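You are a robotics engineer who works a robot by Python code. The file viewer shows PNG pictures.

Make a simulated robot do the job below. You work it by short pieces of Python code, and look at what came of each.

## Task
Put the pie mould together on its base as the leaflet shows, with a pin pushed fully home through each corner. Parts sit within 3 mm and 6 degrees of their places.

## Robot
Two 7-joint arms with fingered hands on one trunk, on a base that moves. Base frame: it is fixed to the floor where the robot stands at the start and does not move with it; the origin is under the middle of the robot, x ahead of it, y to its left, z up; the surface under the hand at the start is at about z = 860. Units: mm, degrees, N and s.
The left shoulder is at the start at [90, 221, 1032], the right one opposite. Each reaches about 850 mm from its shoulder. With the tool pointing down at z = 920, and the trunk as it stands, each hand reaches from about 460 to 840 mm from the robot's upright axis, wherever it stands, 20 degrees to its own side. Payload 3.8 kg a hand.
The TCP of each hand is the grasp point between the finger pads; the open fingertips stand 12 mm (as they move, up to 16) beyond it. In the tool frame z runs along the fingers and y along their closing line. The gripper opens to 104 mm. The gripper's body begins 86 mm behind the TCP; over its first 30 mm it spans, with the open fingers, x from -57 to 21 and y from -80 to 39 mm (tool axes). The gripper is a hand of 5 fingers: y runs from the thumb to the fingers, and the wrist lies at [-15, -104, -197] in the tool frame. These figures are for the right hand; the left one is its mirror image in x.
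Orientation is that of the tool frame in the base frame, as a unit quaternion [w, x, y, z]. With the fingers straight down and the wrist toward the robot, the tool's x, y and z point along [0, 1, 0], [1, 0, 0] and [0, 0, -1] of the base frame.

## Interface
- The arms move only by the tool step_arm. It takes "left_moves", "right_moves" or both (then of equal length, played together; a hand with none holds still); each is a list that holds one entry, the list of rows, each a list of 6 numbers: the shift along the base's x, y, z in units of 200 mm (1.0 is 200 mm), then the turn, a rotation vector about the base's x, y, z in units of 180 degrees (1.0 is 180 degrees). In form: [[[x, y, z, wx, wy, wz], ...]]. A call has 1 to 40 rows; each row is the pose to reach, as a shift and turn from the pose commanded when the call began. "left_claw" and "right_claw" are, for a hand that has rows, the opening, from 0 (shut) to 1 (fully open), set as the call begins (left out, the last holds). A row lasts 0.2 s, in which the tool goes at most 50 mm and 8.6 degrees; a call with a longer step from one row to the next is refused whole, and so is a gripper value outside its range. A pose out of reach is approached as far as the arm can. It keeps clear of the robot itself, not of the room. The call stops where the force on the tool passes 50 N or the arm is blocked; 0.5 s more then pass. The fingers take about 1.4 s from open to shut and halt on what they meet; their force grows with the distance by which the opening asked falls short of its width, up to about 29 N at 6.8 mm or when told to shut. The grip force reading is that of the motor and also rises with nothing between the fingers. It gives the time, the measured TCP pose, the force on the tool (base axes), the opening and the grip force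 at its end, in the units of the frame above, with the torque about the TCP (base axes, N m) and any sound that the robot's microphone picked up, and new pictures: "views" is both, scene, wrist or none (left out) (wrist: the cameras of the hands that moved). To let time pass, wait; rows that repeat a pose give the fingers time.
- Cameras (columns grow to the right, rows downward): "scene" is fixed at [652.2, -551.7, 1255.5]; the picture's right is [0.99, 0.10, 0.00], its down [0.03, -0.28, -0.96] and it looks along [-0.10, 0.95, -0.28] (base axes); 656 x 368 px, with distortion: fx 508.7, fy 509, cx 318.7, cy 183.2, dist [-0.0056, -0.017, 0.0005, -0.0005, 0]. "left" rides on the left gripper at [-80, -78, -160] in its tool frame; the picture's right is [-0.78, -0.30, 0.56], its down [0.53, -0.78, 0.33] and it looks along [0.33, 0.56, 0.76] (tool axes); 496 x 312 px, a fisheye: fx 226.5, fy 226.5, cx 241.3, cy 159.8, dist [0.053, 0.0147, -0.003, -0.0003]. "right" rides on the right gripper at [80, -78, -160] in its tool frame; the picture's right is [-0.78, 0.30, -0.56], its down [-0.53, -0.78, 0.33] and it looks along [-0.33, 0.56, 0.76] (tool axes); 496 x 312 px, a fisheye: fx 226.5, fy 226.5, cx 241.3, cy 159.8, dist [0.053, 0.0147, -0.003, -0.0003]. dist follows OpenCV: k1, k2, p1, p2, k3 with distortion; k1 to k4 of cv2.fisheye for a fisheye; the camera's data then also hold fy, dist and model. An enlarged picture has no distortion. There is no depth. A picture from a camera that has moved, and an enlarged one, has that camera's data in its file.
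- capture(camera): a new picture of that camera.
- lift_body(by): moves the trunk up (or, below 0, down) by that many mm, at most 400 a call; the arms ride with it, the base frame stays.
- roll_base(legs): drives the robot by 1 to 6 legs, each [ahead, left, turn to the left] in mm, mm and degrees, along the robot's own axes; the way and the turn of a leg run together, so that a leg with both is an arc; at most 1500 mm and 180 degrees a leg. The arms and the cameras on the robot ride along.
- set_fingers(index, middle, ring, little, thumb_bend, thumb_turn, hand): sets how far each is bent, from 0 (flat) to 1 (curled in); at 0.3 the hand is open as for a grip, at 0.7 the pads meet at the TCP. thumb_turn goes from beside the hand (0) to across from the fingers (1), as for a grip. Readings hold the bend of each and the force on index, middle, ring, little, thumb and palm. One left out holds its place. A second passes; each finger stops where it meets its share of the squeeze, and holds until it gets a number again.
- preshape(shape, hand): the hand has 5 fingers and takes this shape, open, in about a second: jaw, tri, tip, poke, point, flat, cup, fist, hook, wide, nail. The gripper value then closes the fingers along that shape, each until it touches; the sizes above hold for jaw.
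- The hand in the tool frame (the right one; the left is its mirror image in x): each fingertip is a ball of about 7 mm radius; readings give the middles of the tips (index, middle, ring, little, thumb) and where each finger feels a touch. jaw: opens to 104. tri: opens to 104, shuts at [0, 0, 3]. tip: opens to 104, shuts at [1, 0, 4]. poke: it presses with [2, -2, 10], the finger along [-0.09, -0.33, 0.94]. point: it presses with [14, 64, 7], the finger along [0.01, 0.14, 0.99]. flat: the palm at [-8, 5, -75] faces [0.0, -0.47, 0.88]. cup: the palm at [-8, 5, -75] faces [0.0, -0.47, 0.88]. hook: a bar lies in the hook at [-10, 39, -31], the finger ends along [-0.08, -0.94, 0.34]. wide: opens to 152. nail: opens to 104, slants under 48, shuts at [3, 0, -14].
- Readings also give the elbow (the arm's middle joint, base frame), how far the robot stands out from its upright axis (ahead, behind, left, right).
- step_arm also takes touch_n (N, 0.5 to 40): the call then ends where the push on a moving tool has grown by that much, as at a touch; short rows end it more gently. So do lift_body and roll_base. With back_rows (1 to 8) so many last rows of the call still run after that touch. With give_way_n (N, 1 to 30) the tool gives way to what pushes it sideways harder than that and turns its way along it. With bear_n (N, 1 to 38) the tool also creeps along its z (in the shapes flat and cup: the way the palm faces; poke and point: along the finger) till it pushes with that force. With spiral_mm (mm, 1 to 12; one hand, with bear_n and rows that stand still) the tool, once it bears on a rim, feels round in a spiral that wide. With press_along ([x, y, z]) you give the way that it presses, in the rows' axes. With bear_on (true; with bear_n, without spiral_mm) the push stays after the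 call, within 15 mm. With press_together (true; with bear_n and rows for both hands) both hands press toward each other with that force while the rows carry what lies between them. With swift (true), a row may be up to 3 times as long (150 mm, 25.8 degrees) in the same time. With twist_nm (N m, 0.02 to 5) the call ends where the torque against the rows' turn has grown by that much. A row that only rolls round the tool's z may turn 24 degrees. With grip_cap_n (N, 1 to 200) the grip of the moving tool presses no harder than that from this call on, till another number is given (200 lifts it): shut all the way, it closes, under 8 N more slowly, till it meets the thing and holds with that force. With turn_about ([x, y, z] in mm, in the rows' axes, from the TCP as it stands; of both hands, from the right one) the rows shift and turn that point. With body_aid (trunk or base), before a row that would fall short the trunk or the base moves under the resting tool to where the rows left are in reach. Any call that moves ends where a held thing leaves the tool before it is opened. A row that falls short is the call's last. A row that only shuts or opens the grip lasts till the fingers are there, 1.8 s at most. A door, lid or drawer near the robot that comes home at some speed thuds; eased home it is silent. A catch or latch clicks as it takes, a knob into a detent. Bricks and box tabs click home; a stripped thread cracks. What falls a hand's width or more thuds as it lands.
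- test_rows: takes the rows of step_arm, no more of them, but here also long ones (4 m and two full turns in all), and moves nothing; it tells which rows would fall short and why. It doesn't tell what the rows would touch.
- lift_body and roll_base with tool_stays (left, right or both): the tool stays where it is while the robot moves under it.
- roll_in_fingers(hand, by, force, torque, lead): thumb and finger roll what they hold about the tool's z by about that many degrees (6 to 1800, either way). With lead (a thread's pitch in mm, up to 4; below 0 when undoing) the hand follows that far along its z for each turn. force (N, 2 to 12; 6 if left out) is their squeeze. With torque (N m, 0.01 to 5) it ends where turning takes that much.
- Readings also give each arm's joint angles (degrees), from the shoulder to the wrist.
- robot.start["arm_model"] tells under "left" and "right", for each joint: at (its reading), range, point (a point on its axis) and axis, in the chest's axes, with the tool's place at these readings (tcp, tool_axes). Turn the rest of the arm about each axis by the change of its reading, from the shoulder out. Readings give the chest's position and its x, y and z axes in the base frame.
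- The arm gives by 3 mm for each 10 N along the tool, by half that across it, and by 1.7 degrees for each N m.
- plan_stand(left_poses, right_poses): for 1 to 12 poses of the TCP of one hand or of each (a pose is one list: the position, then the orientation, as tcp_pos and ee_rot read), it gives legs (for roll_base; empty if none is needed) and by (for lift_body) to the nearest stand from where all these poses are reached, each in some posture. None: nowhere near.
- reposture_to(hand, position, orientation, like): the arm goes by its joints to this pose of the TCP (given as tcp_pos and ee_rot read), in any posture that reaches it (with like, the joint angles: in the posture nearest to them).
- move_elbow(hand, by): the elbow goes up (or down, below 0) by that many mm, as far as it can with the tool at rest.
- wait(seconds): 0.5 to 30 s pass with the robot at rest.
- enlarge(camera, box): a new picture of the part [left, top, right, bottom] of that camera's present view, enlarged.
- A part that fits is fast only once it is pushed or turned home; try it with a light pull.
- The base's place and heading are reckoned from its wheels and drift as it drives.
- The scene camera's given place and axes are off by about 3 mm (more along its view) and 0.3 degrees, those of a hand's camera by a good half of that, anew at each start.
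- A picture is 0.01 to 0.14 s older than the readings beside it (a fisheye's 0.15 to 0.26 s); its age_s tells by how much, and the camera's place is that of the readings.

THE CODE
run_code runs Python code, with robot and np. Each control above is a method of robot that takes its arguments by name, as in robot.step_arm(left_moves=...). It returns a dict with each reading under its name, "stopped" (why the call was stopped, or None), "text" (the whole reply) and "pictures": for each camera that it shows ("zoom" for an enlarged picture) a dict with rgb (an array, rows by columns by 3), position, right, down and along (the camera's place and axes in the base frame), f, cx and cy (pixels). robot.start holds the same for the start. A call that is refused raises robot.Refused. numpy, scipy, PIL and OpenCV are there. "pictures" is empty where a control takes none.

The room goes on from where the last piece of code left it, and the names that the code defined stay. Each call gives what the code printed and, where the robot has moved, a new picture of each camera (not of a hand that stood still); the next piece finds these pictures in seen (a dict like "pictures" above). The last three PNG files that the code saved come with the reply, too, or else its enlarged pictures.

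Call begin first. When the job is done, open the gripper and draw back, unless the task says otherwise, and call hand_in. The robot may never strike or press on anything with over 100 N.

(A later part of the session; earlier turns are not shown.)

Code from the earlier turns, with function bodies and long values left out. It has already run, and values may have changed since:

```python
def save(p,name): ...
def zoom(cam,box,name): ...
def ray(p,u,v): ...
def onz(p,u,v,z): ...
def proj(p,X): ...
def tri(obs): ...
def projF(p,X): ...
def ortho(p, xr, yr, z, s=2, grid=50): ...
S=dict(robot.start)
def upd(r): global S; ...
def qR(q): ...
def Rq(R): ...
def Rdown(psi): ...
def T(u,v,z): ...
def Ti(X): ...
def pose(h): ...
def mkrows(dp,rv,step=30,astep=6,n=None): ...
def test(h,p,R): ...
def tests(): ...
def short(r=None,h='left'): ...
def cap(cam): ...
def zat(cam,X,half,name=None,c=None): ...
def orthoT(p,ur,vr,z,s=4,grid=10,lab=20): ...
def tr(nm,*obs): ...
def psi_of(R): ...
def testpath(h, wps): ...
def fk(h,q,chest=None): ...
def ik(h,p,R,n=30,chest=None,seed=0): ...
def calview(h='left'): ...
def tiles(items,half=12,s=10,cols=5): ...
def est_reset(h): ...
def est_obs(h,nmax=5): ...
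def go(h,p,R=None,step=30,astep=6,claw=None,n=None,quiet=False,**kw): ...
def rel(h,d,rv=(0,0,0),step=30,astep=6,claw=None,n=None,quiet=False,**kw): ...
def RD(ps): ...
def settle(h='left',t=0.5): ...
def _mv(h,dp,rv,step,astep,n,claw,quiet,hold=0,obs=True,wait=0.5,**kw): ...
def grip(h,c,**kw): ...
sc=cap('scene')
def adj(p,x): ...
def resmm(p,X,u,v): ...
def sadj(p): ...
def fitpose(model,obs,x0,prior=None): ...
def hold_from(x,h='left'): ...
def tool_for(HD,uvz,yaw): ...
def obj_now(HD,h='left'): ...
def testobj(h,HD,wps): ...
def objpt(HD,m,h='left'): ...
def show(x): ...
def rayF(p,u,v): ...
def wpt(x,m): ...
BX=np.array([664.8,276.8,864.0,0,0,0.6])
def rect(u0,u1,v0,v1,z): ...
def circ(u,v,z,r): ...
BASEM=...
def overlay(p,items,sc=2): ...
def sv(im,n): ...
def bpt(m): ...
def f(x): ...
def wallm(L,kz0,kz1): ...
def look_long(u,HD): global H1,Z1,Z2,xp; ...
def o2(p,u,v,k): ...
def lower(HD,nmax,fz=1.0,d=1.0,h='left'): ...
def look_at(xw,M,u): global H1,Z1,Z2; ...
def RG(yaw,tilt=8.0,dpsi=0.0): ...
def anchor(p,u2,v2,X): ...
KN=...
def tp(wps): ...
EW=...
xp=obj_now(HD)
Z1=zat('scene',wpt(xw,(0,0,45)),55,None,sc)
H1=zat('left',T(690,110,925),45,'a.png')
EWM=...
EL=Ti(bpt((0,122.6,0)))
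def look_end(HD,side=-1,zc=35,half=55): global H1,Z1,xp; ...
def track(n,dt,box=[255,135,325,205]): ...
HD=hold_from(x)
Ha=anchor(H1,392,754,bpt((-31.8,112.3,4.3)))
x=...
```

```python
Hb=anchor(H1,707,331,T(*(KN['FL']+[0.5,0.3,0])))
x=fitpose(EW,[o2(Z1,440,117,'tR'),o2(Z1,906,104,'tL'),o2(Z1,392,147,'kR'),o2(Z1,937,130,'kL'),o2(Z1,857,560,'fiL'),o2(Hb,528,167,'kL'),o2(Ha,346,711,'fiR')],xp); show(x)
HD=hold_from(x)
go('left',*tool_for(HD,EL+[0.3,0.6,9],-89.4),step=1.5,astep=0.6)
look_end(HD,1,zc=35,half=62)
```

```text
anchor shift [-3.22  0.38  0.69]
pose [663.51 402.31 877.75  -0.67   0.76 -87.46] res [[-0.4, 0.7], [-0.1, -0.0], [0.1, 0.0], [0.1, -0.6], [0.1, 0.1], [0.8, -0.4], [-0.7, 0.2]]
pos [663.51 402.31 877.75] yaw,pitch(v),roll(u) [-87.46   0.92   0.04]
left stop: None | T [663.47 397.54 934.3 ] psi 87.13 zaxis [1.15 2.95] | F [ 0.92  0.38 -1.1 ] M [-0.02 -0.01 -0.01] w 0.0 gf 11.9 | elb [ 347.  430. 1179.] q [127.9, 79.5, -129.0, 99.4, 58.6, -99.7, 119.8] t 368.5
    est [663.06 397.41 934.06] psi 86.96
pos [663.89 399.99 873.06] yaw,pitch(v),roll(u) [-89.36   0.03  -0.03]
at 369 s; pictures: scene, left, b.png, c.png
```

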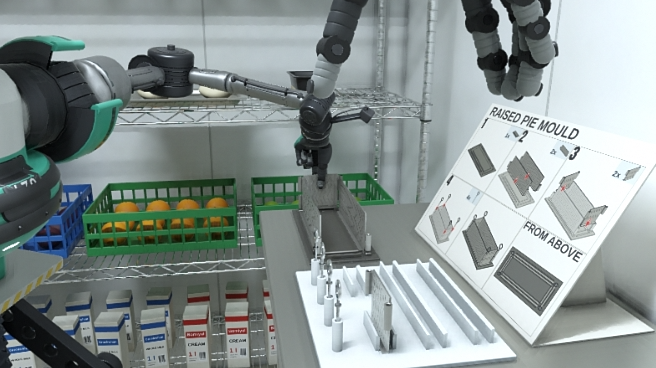

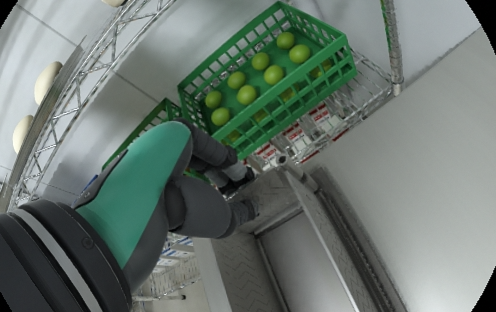

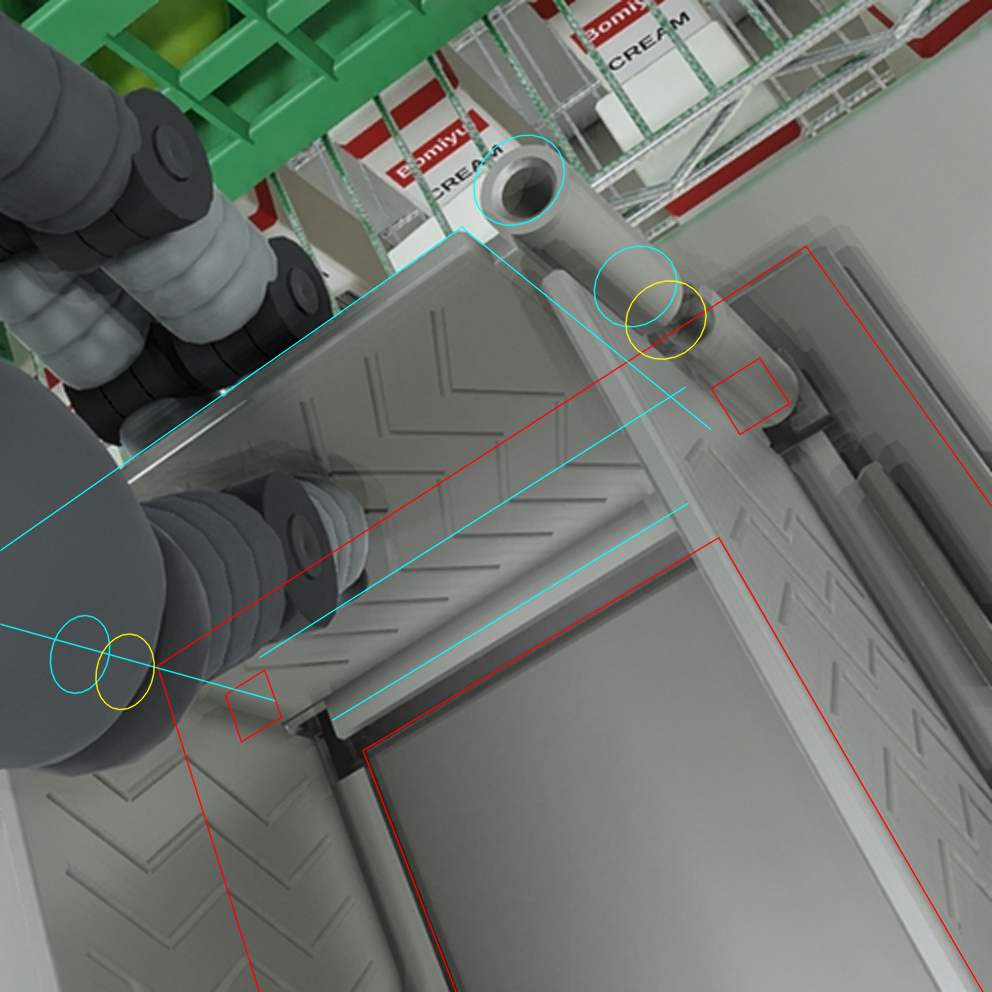

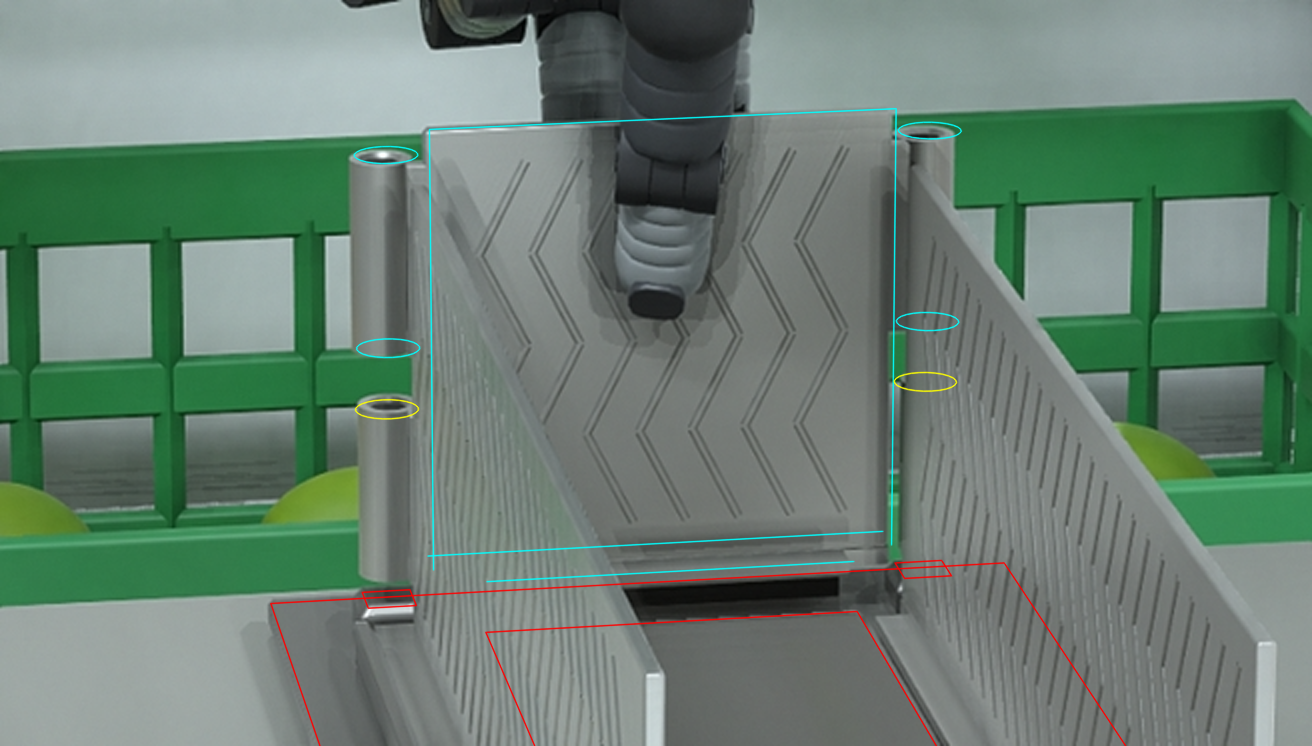

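```python
rel('left',(0.8,0.3,0),n=1,obs=False,wait=0,quiet=True)
rel('left',(0,0,-2),n=1,obs=False,wait=0,quiet=True)
lower(HD,10,fz=1.5)
look_end(HD,1,zc=35,half=62)
```

```text
0 [664.69 400.29 870.06] [-0.24 -0.14 -0.9 ] [-0.03 -0.01  0.  ] None
1 [664.69 400.29 869.06] [ 0.17 -0.15  0.3 ] [-0.03 -0.01 -0.01] None
2 [664.69 400.29 868.06] [ 1.91 -0.19  1.5 ] [ 0.    0.   -0.02] None
3 [664.69 400.29 867.06] [ 2.76 -0.1   2.5 ] [-0.04 -0.02  0.02] None
pos [664.69 400.29 867.06] yaw,pitch(v),roll(u) [-89.36   0.03  -0.03]
at 374 s; pictures: scene, left, b.png, c.png
```

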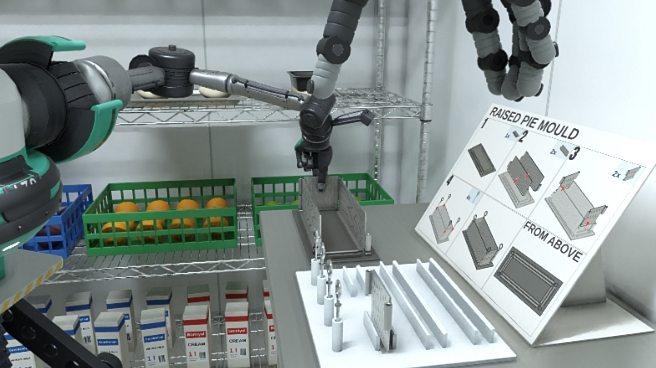

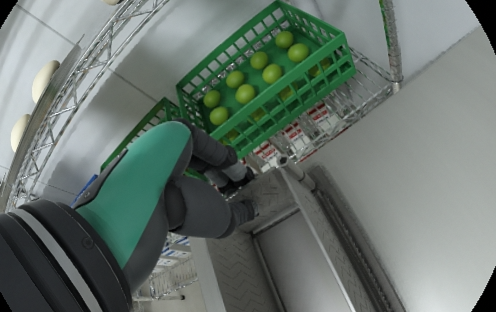

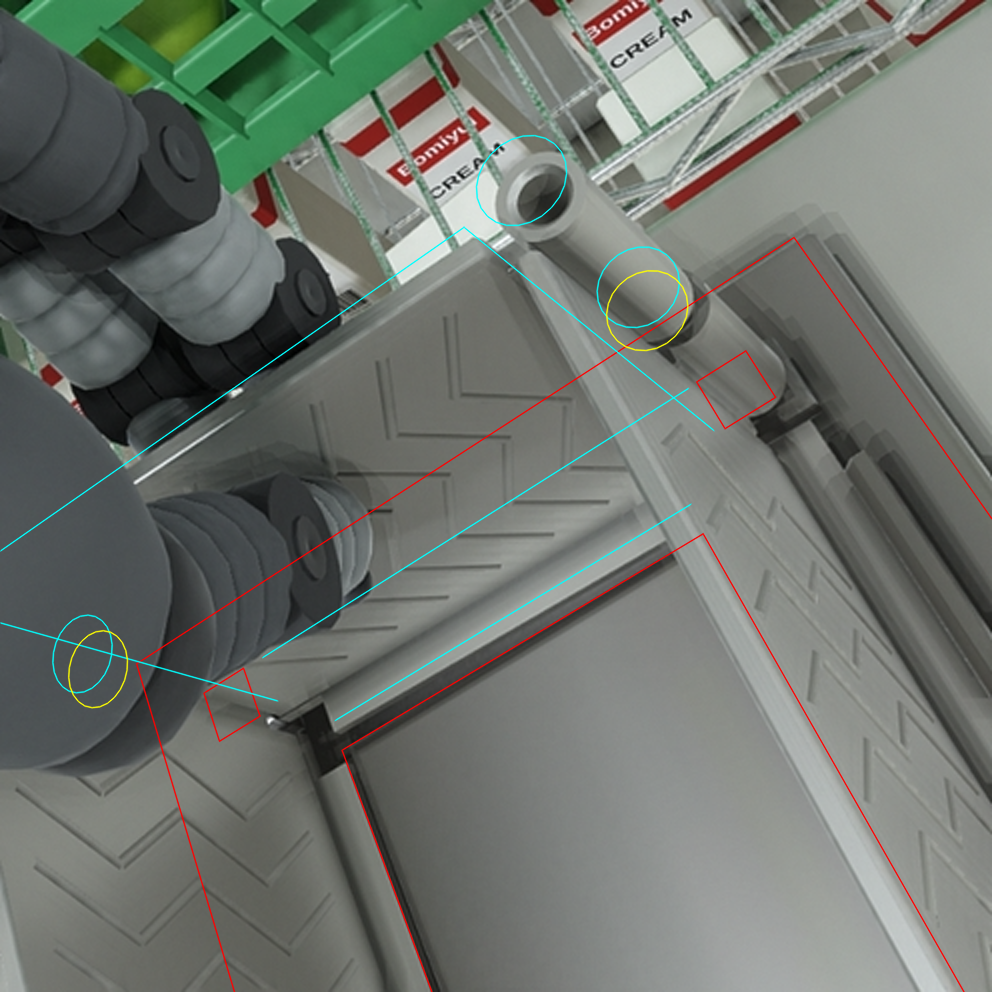

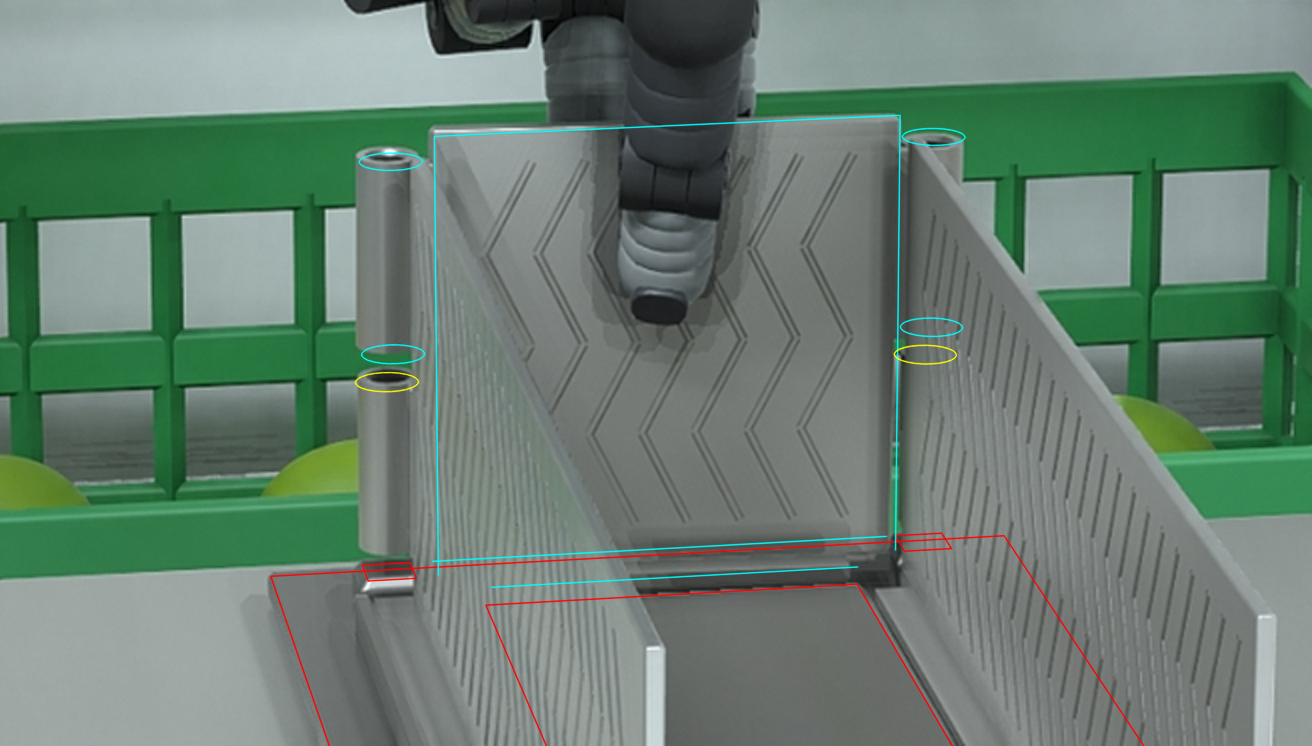

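```python
rel('left',(0.7,0,1.5),n=1,obs=False)
rel('left',(0.6,0,0),n=1,obs=False)
lower(HD,7,fz=1.5)
look_end(HD,1,zc=35,half=62)
```

```text
left stop: None | T [663.1  397.33 928.8 ] psi 87.13 zaxis [1.28 3.05] | F [-0.05  0.22  0.3 ] M [-0.01 -0.03  0.01] w 0.0 gf 12.6 | elb [ 351.  433. 1178.] q [126.9, 78.9, -129.0, 98.8, 58.8, -98.9, 120.3] t 374.7
    est [664.56 397.71 929.56] psi 86.96
left stop: None | T [663.42 397.35 929.3 ] psi 87.13 zaxis [1.28 3.05] | F [0.2  0.77 0.1 ] M [ 0.02 -0.01  0.  ] w 0.0 gf 12.4 | elb [ 351.  433. 1178.] q [126.9, 78.9, -128.9, 98.8, 58.8, -98.9, 120.2] t 375.7
    est [665.16 397.71 929.56] psi 86.96
0 [665.99 400.29 867.56] [-0.63  0.37  1.4 ] [-0.    0.03 -0.01] None
1 [665.99 400.29 866.56] [-1.41  0.16  1.6 ] [0.   0.01 0.05] None
pos [665.99 400.29 866.56] yaw,pitch(v),roll(u) [-89.36   0.03  -0.03]
at 377 s; pictures: scene, b.png, c.png
```

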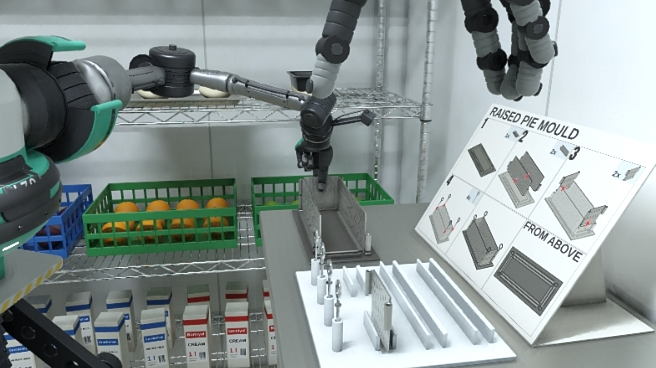

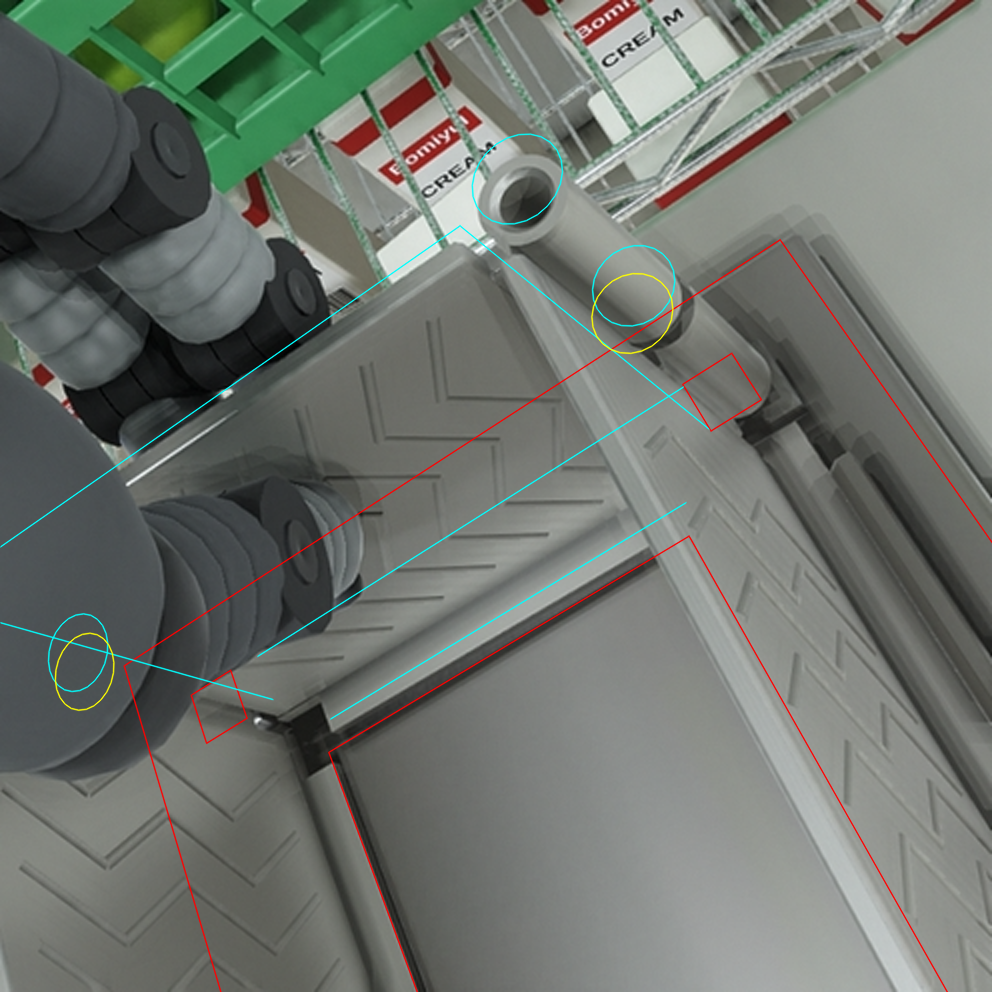

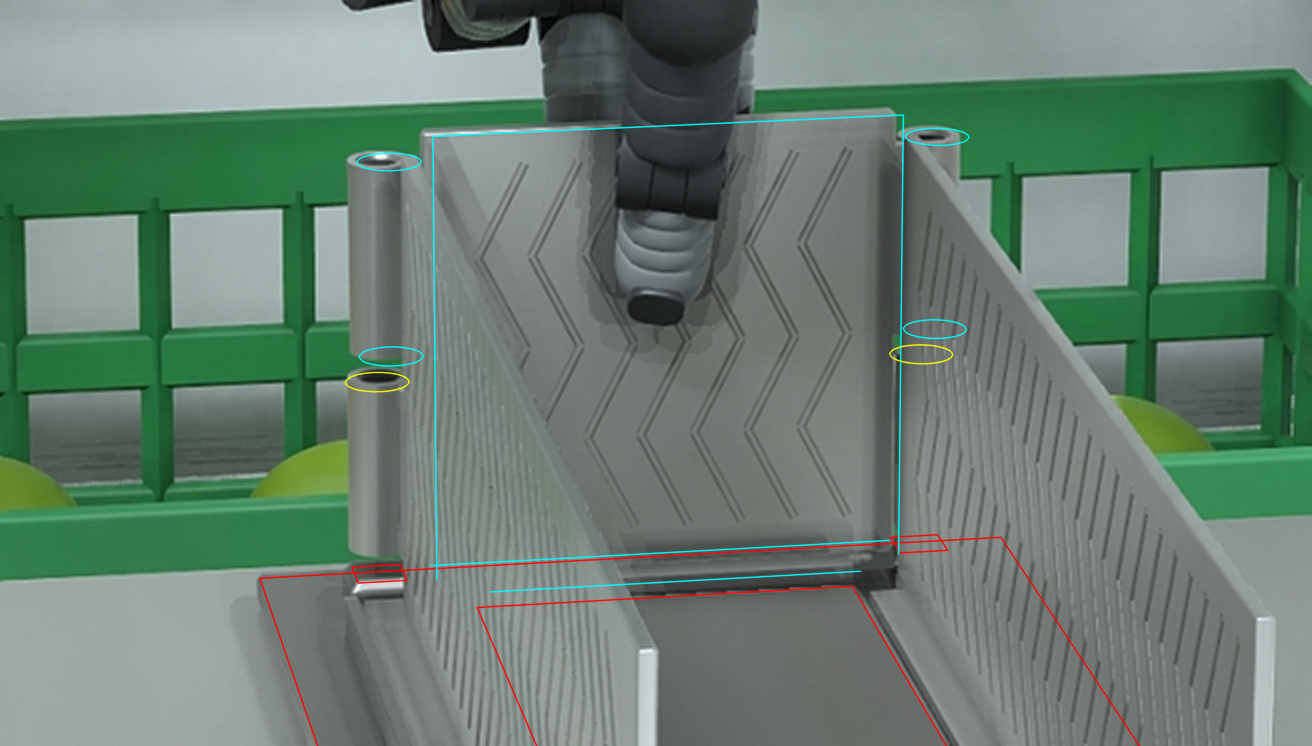

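```python
rel('left',(-0.6,0,0.5),n=1,obs=False)
lower(HD,7,fz=4.0)
look_end(HD,1,zc=35,half=62)
```

```text
left stop: None | T [662.96 397.16 928.4 ] psi 87.25 zaxis [1.28 3.05] | F [-0.85 -0.09 -0.1 ] M [-0.01  0.   -0.02] w 0.0 gf 11.8 | elb [ 351.  430. 1180.] q [126.7, 78.9, -128.9, 98.8, 58.8, -98.8, 120.4] t 378.3
    est [664.56 397.71 928.06] psi 86.96
0 [665.39 400.29 866.06] [-0.33  0.71 -0.8 ] [-0.   -0.01  0.01] None
1 [665.39 400.29 865.06] [-1.62  0.93 -0.4 ] [-0.02  0.01 -0.03] None
2 [665.39 400.29 864.06] [-2.23  0.58  2.6 ] [-0.03  0.01  0.02] None
3 [665.39 400.29 863.06] [-0.19  0.05  2.7 ] [0.02 0.   0.04] None
4 [665.39 400.29 862.06] [-0.36  0.2   4.7 ] [ 0.01  0.02 -0.03] None
pos [665.39 400.29 862.06] yaw,pitch(v),roll(u) [-89.36   0.03  -0.03]
at 384 s; pictures: scene, left, b.png, c.png
```

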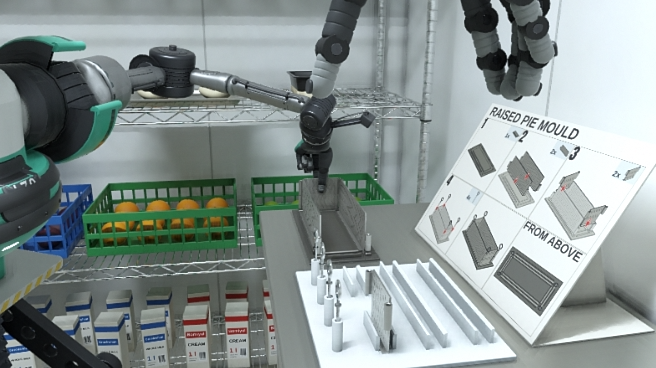

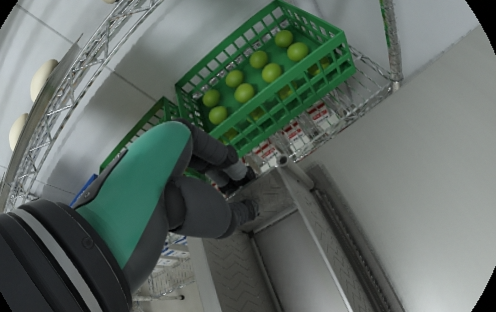

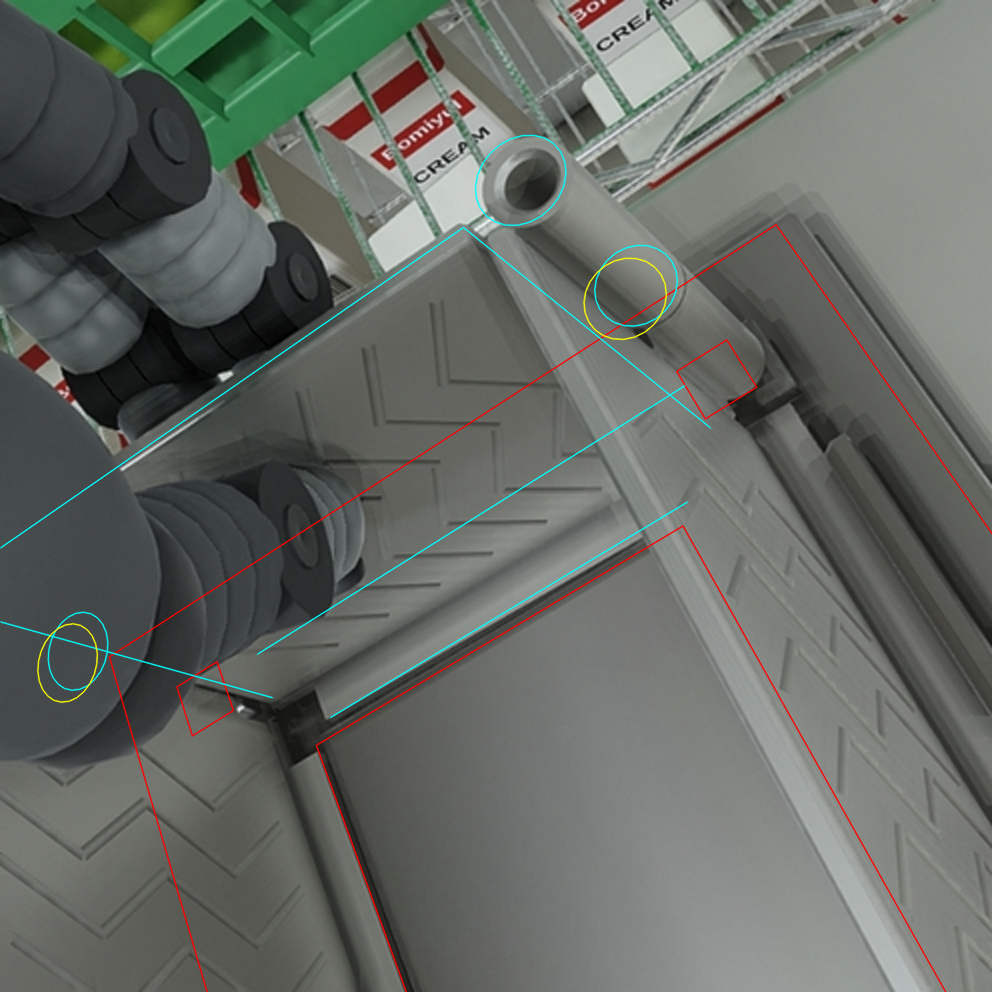

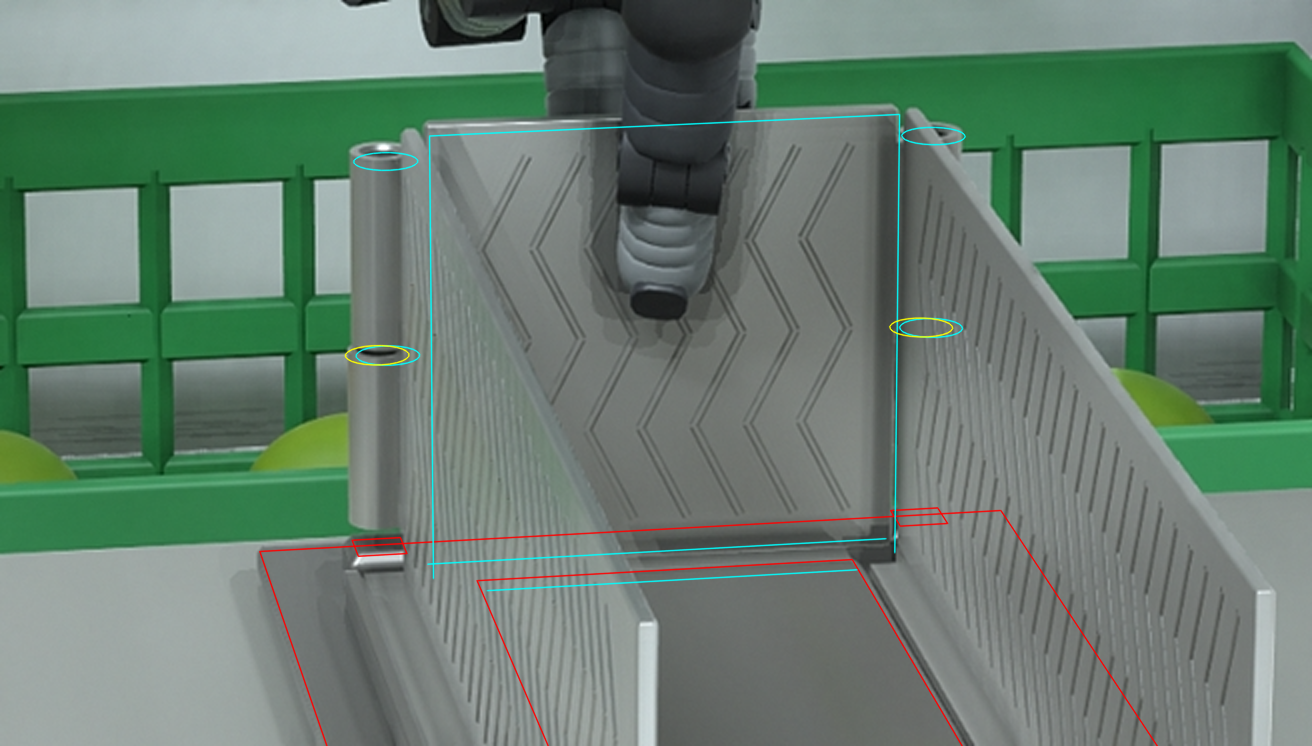

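```python
rel('left',(0,0,1.2),n=1,obs=False)
grip('left',0.08)
grip('left',0.22)
rel('left',(0,0,45),step=6)
go('left',T(664,380,1010),step=15)
Z1=zat('scene',T(664,400,905),55,None,sc)
sv(overlay(sadj(Z1),[(BX,BASEM,(255,0,0)),(np.r_[EL,0,0,-89.4],EWM,(0,255,255))]),'a.png')
go('left',T(700,330,1020),RG(0),step=15)
```

```text
left stop: None | T [663.66 397.08 924.9 ] psi 87.25 zaxis [1.39 3.03] | F [-0.58  0.56  2.9 ] M [0.   0.05 0.03] w 0.0 gf 11.6 | elb [ 351.  426. 1179.] q [126.1, 78.9, -128.9, 98.8, 58.6, -98.4, 120.7] t 384.3
    est [664.56 397.71 924.26] psi 86.96
left stop: None | T [663.85 397.03 924.8 ] psi 87.13 zaxis [1.28 3.05] | F [-0.41  0.   -0.9 ] M [0.01 0.02 0.01] w 7.9 gf 0.1 | elb [ 351.  426. 1179.] q [126.1, 78.9, -128.9, 98.8, 58.6, -98.4, 120.7] t 387.2
    est [664.56 397.71 924.26] psi 86.96
    tips [[-8.7, 10.8, 3.5], [8.3, 11.7, 4.4], [25.4, -7.3, -55.2], [36.1, -7.6, -61.6], [-0.5, -12.6, 2.0]] ff [0.0, 0.0, 0.0, 0.0, 0.1, 0.0]
left stop: None | T [663.76 397.06 924.7 ] psi 87.13 zaxis [1.28 3.05] | F [-0.76 -0.53  0.  ] M [ 0.01 -0.01  0.02] w 21.3 gf 0.1 | elb [ 351.  426. 1179.] q [126.1, 78.9, -128.9, 98.8, 58.6, -98.4, 120.7] t 388.5
    est [664.56 397.71 924.26] psi 86.96
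    tips [[-8.7, 18.6, 5.1], [8.0, 17.9, 4.6], [25.4, -7.3, -55.2], [36.1, -7.6, -61.6], [-0.8, -19.4, 3.0]] ff [0.1, 0.0, 0.1, 0.0, 0.0, 0.1]
left stop: None | T [664.04 396.57 969.3 ] psi 87.13 zaxis [1.28 3.05] | F [-0.27 -0.24 -0.5 ] M [-0.   -0.01  0.01] w 21.3 gf 0.0 | elb [ 347.  433. 1182.] q [129.3, 79.9, -124.9, 99.3, 58.8, -104.1, 116.4] t 391.0
    est [664.45 397.49 969.26] psi 86.99
left stop: None | T [ 663.93  379.76 1010.7 ] psi 87.13 zaxis [1.28 3.05] | F [ 0.   0.  -0.4] M [0.04 0.03 0.02] w 21.3 gf 0.0 | elb [ 353.  427. 1192.] q [131.3, 77.9, -121.1, 99.8, 60.8, -109.8, 115.3] t 392.5
    est [ 663.99  379.95 1010.14] psi 87.02
left stop: None | T [ 699.35  329.39 1020.  ] psi 0.26 zaxis [ 7.87 -0.25] | F [-1.01  0.47  0.1 ] M [-0.01 -0.04 -0.02] w 21.3 gf 0.1 | elb [ 267.  461. 1138.] q [129.6, 99.3, -111.4, 110.3, 68.2, -61.4, 29.9] t 396.4
    est [ 699.87  329.88 1020.  ] psi 0.05
at 396 s; pictures: scene, left, a.png
```

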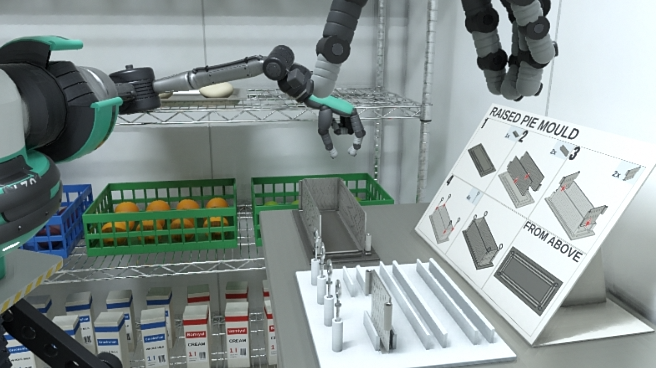

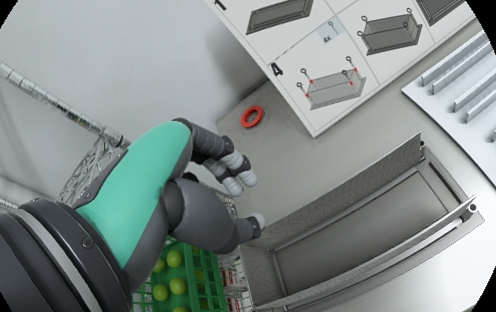

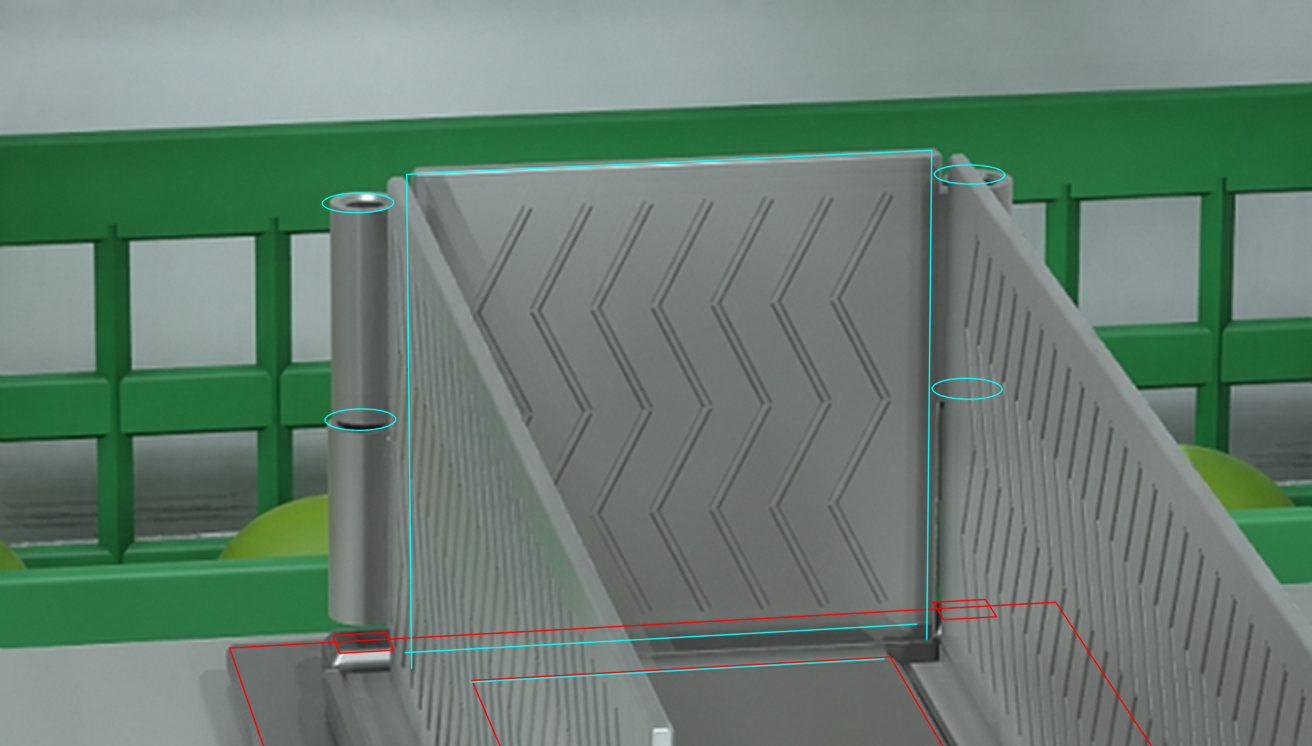

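```python
go('left',T(690,100,1020),RG(0.3,6),step=20)
go('left',T(662,-113.8,1010),RG(0.3,6),step=20)
go('left',T(662,-113.8,972),RG(0.3,6),step=8)
c=cap('left'); xw=np.array([661.6,-113.8,866,0,0,0.3])
H1=zat('left',T(661,-130,915),65,None,c); Z1=zat('scene',T(650,-114,935),60,None,sc)
sv(overlay(H1,[(xw,EWM,(0,255,255))]),'a.png'); sv(overlay(sadj(Z1),[(xw,EWM,(0,255,255))]),'b.png')
```

```text
left stop: None | T [ 688.52  100.2  1020.9 ] psi 0.22 zaxis [5.79 0.01] | F [0.75 0.12 0.1 ] M [ 0.01  0.02 -0.01] w 21.1 gf 0.1 | elb [ 390.  396. 1221.] q [132.2, 66.2, -119.3, 118.8, 62.5, -69.3, 72.4] t 400.0
    est [ 689.7   100.04 1020.18] psi 0.28
left stop: None | T [ 660.29 -114.78 1008.7 ] psi 0.22 zaxis [5.79 0.01] | F [-0.08 -0.7  -0.1 ] M [-0.04 -0.02 -0.01] w 21.1 gf 0.1 | elb [ 477.  217. 1260.] q [123.1, 26.8, -111.2, 103.2, 66.4, -76.6, 95.1] t 403.1
    est [ 661.66 -114.   1009.74] psi 0.28
left stop: None | T [ 662.5  -114.22  972.7 ] psi 0.22 zaxis [5.72 0.1 ] | F [-0.14  0.24 -0.3 ] M [ 0.02  0.01 -0.01] w 21.1 gf 0.1 | elb [ 484.  214. 1244.] q [119.4, 26.5, -113.1, 103.5, 61.9, -74.9, 98.1] t 405.1
    est [ 662.1  -113.88  972.14] psi 0.28
at 405 s; pictures: scene, left, a.png, b.png
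```

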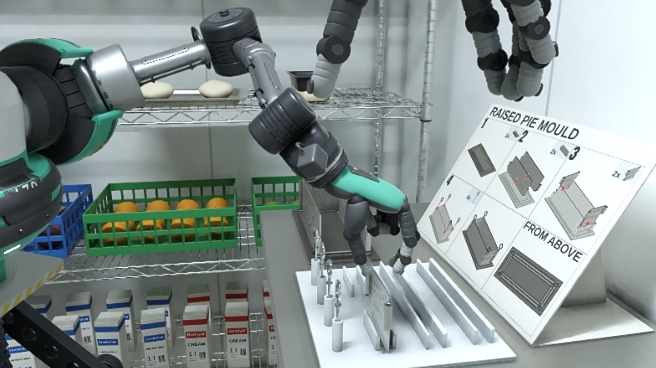

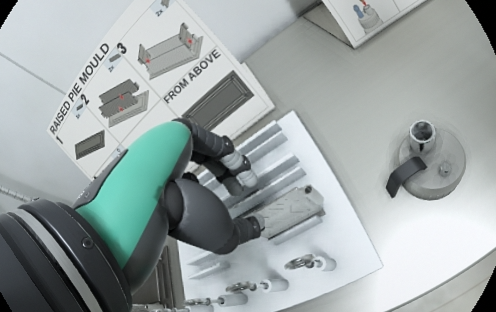

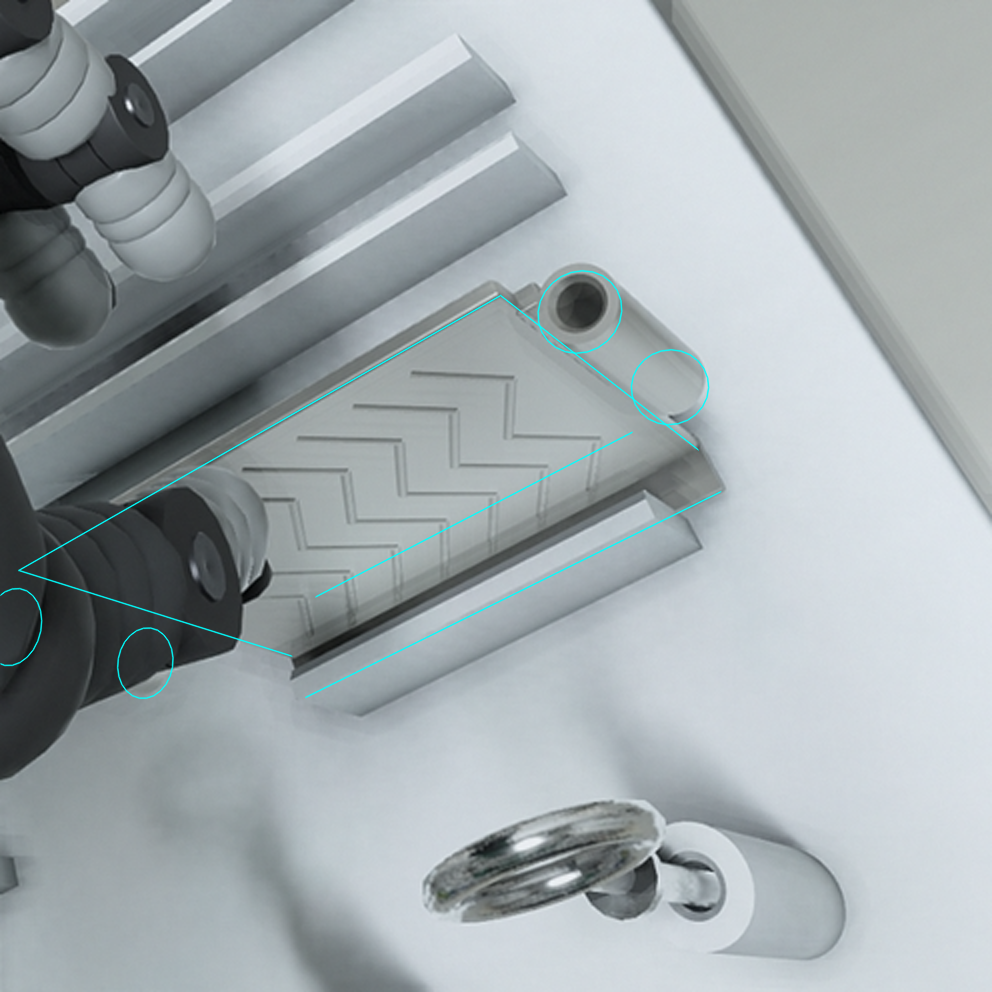

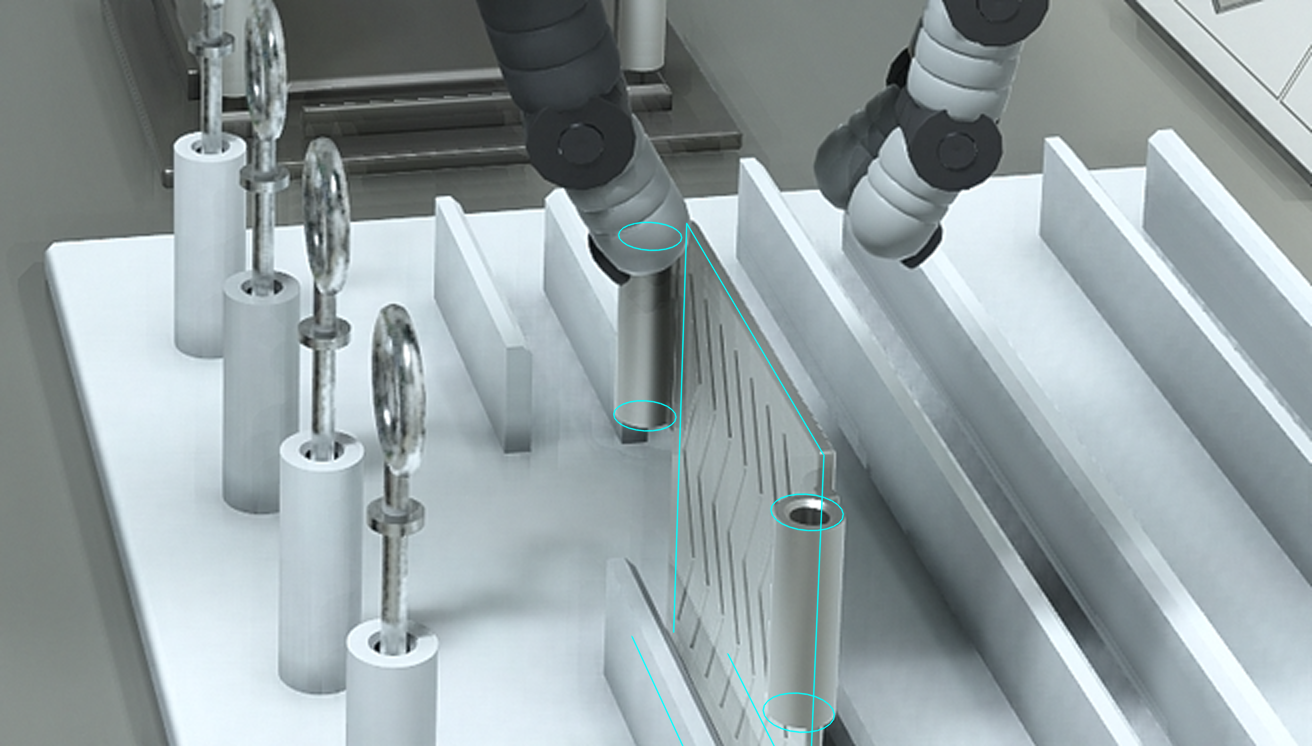

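```python
go('left',T(662.2,-113.8,950),RG(0.3,6),step=8,touch_n=3)
go('left',T(662.2,-113.8,928),RG(0.3,6),step=8,touch_n=3)
grip('left',0.12)
grip('left',0.0,grip_cap_n=12)
rel('left',(0,0,6),step=3)
rel('left',(0,0,30),step=4)
settle(t=6); print(S['left_fingertips'],S['left_finger forces'])
HD=hold_from(np.array([661.6,-113.8,902,0,0,0.3]))
look_end(HD,-1,zc=40,half=60)
```

```text
left stop: None | T [ 662.87 -113.59  949.3 ] psi 0.31 zaxis [5.72 0.1 ] | F [ 0.27 -0.17  1.5 ] M [-0.02 -0.    0.  ] w 21.1 gf 0.1 | elb [ 486.  209. 1235.] q [117.3, 25.9, -115.0, 103.4, 59.3, -73.4, 100.3] t 407.0
    est [ 662.33 -113.76  949.86] psi 0.30
left stop: None | T [ 661.49 -113.33  928.1 ] psi 0.32 zaxis [ 6.27 -0.05] | F [-0.36  0.2  -0.4 ] M [ 0.01 -0.01  0.03] w 21.1 gf 0.0 | elb [ 488.  207. 1226.] q [115.0, 25.4, -116.1, 103.4, 56.2, -72.7, 102.6] t 408.9
    est [ 662.06 -113.71  928.02] psi 0.30
left stop: None | T [ 661.52 -113.24  928.2 ] psi 0.32 zaxis [ 6.27 -0.05] | F [ 0.05 -0.22  0.1 ] M [-0.   -0.04 -0.02] w 12.2 gf 0.1 | elb [ 488.  207. 1226.] q [115.0, 25.4, -116.1, 103.4, 56.2, -72.7, 102.6] t 410.3
    est [ 662.06 -113.71  928.02] psi 0.30
    tips [[-8.9, 12.6, 4.2], [7.8, 13.1, 4.3], [25.3, -7.1, -55.3], [36.1, -7.6, -61.6], [-0.1, -13.8, 2.2]] ff [0.0, 0.0, 0.0, 0.1, 0.0, 0.0]
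left stop: None | T [ 661.59 -113.36  927.9 ] psi 0.22 zaxis [6.2  0.04] | F [-0.78 -0.21  1.1 ] M [ 0.03  0.04 -0.01] w 0.7 gf 12.4 | elb [ 488.  207. 1226.] q [115.0, 25.4, -116.1, 103.4, 56.2, -72.7, 102.6] t 412.2
    est [ 662.06 -113.71  928.02] psi 0.30
    tips [[-7.7, 5.9, 4.3], [8.8, 5.2, 4.4], [25.1, -6.2, -65.0], [36.6, -6.5, -69.5], [0.4, -7.0, 2.0]] ff [4.6, 5.4, 0.0, 0.0, 10.0, 0.1]
left stop: None | T [ 662.82 -113.78  934.9 ] psi 0.32 zaxis [ 6.11 -0.03] | F [-0.63 -0.04 -0.8 ] M [-0.03  0.04 -0.02] w 0.8 gf 11.9 | elb [ 489.  208. 1228.] q [115.5, 25.6, -115.6, 103.4, 56.8, -73.1, 102.0] t 413.6
    est [ 662.21 -113.72  934.2 ] psi 0.31
left stop: None | T [ 661.65 -115.13  964.7 ] psi 0.32 zaxis [ 6.11 -0.03] | F [-0.08 -0.29 -0.2 ] M [-0.01  0.01 -0.01] w 0.8 gf 12.4 | elb [ 487.  213. 1245.] q [118.0, 26.2, -113.9, 103.6, 60.0, -74.4, 99.5] t 416.0
    est [ 662.1 -114.   964.3] psi 0.31
[[-7.7, 5.9, 4.3], [8.8, 5.2, 4.4], [24.8, -3.5, -65.6], [37.0, -4.8, -69.7], [1.2, -7.7, 2.1]] [4.3, 5.2, 0.0, 0.0, 9.6, 0.1]
pos [ 661.6 -113.8  902. ] yaw,pitch(v),roll(u) [ 0.3  0.  -0. ]
at 422 s; pictures: scene, left, b.png, c.png
```

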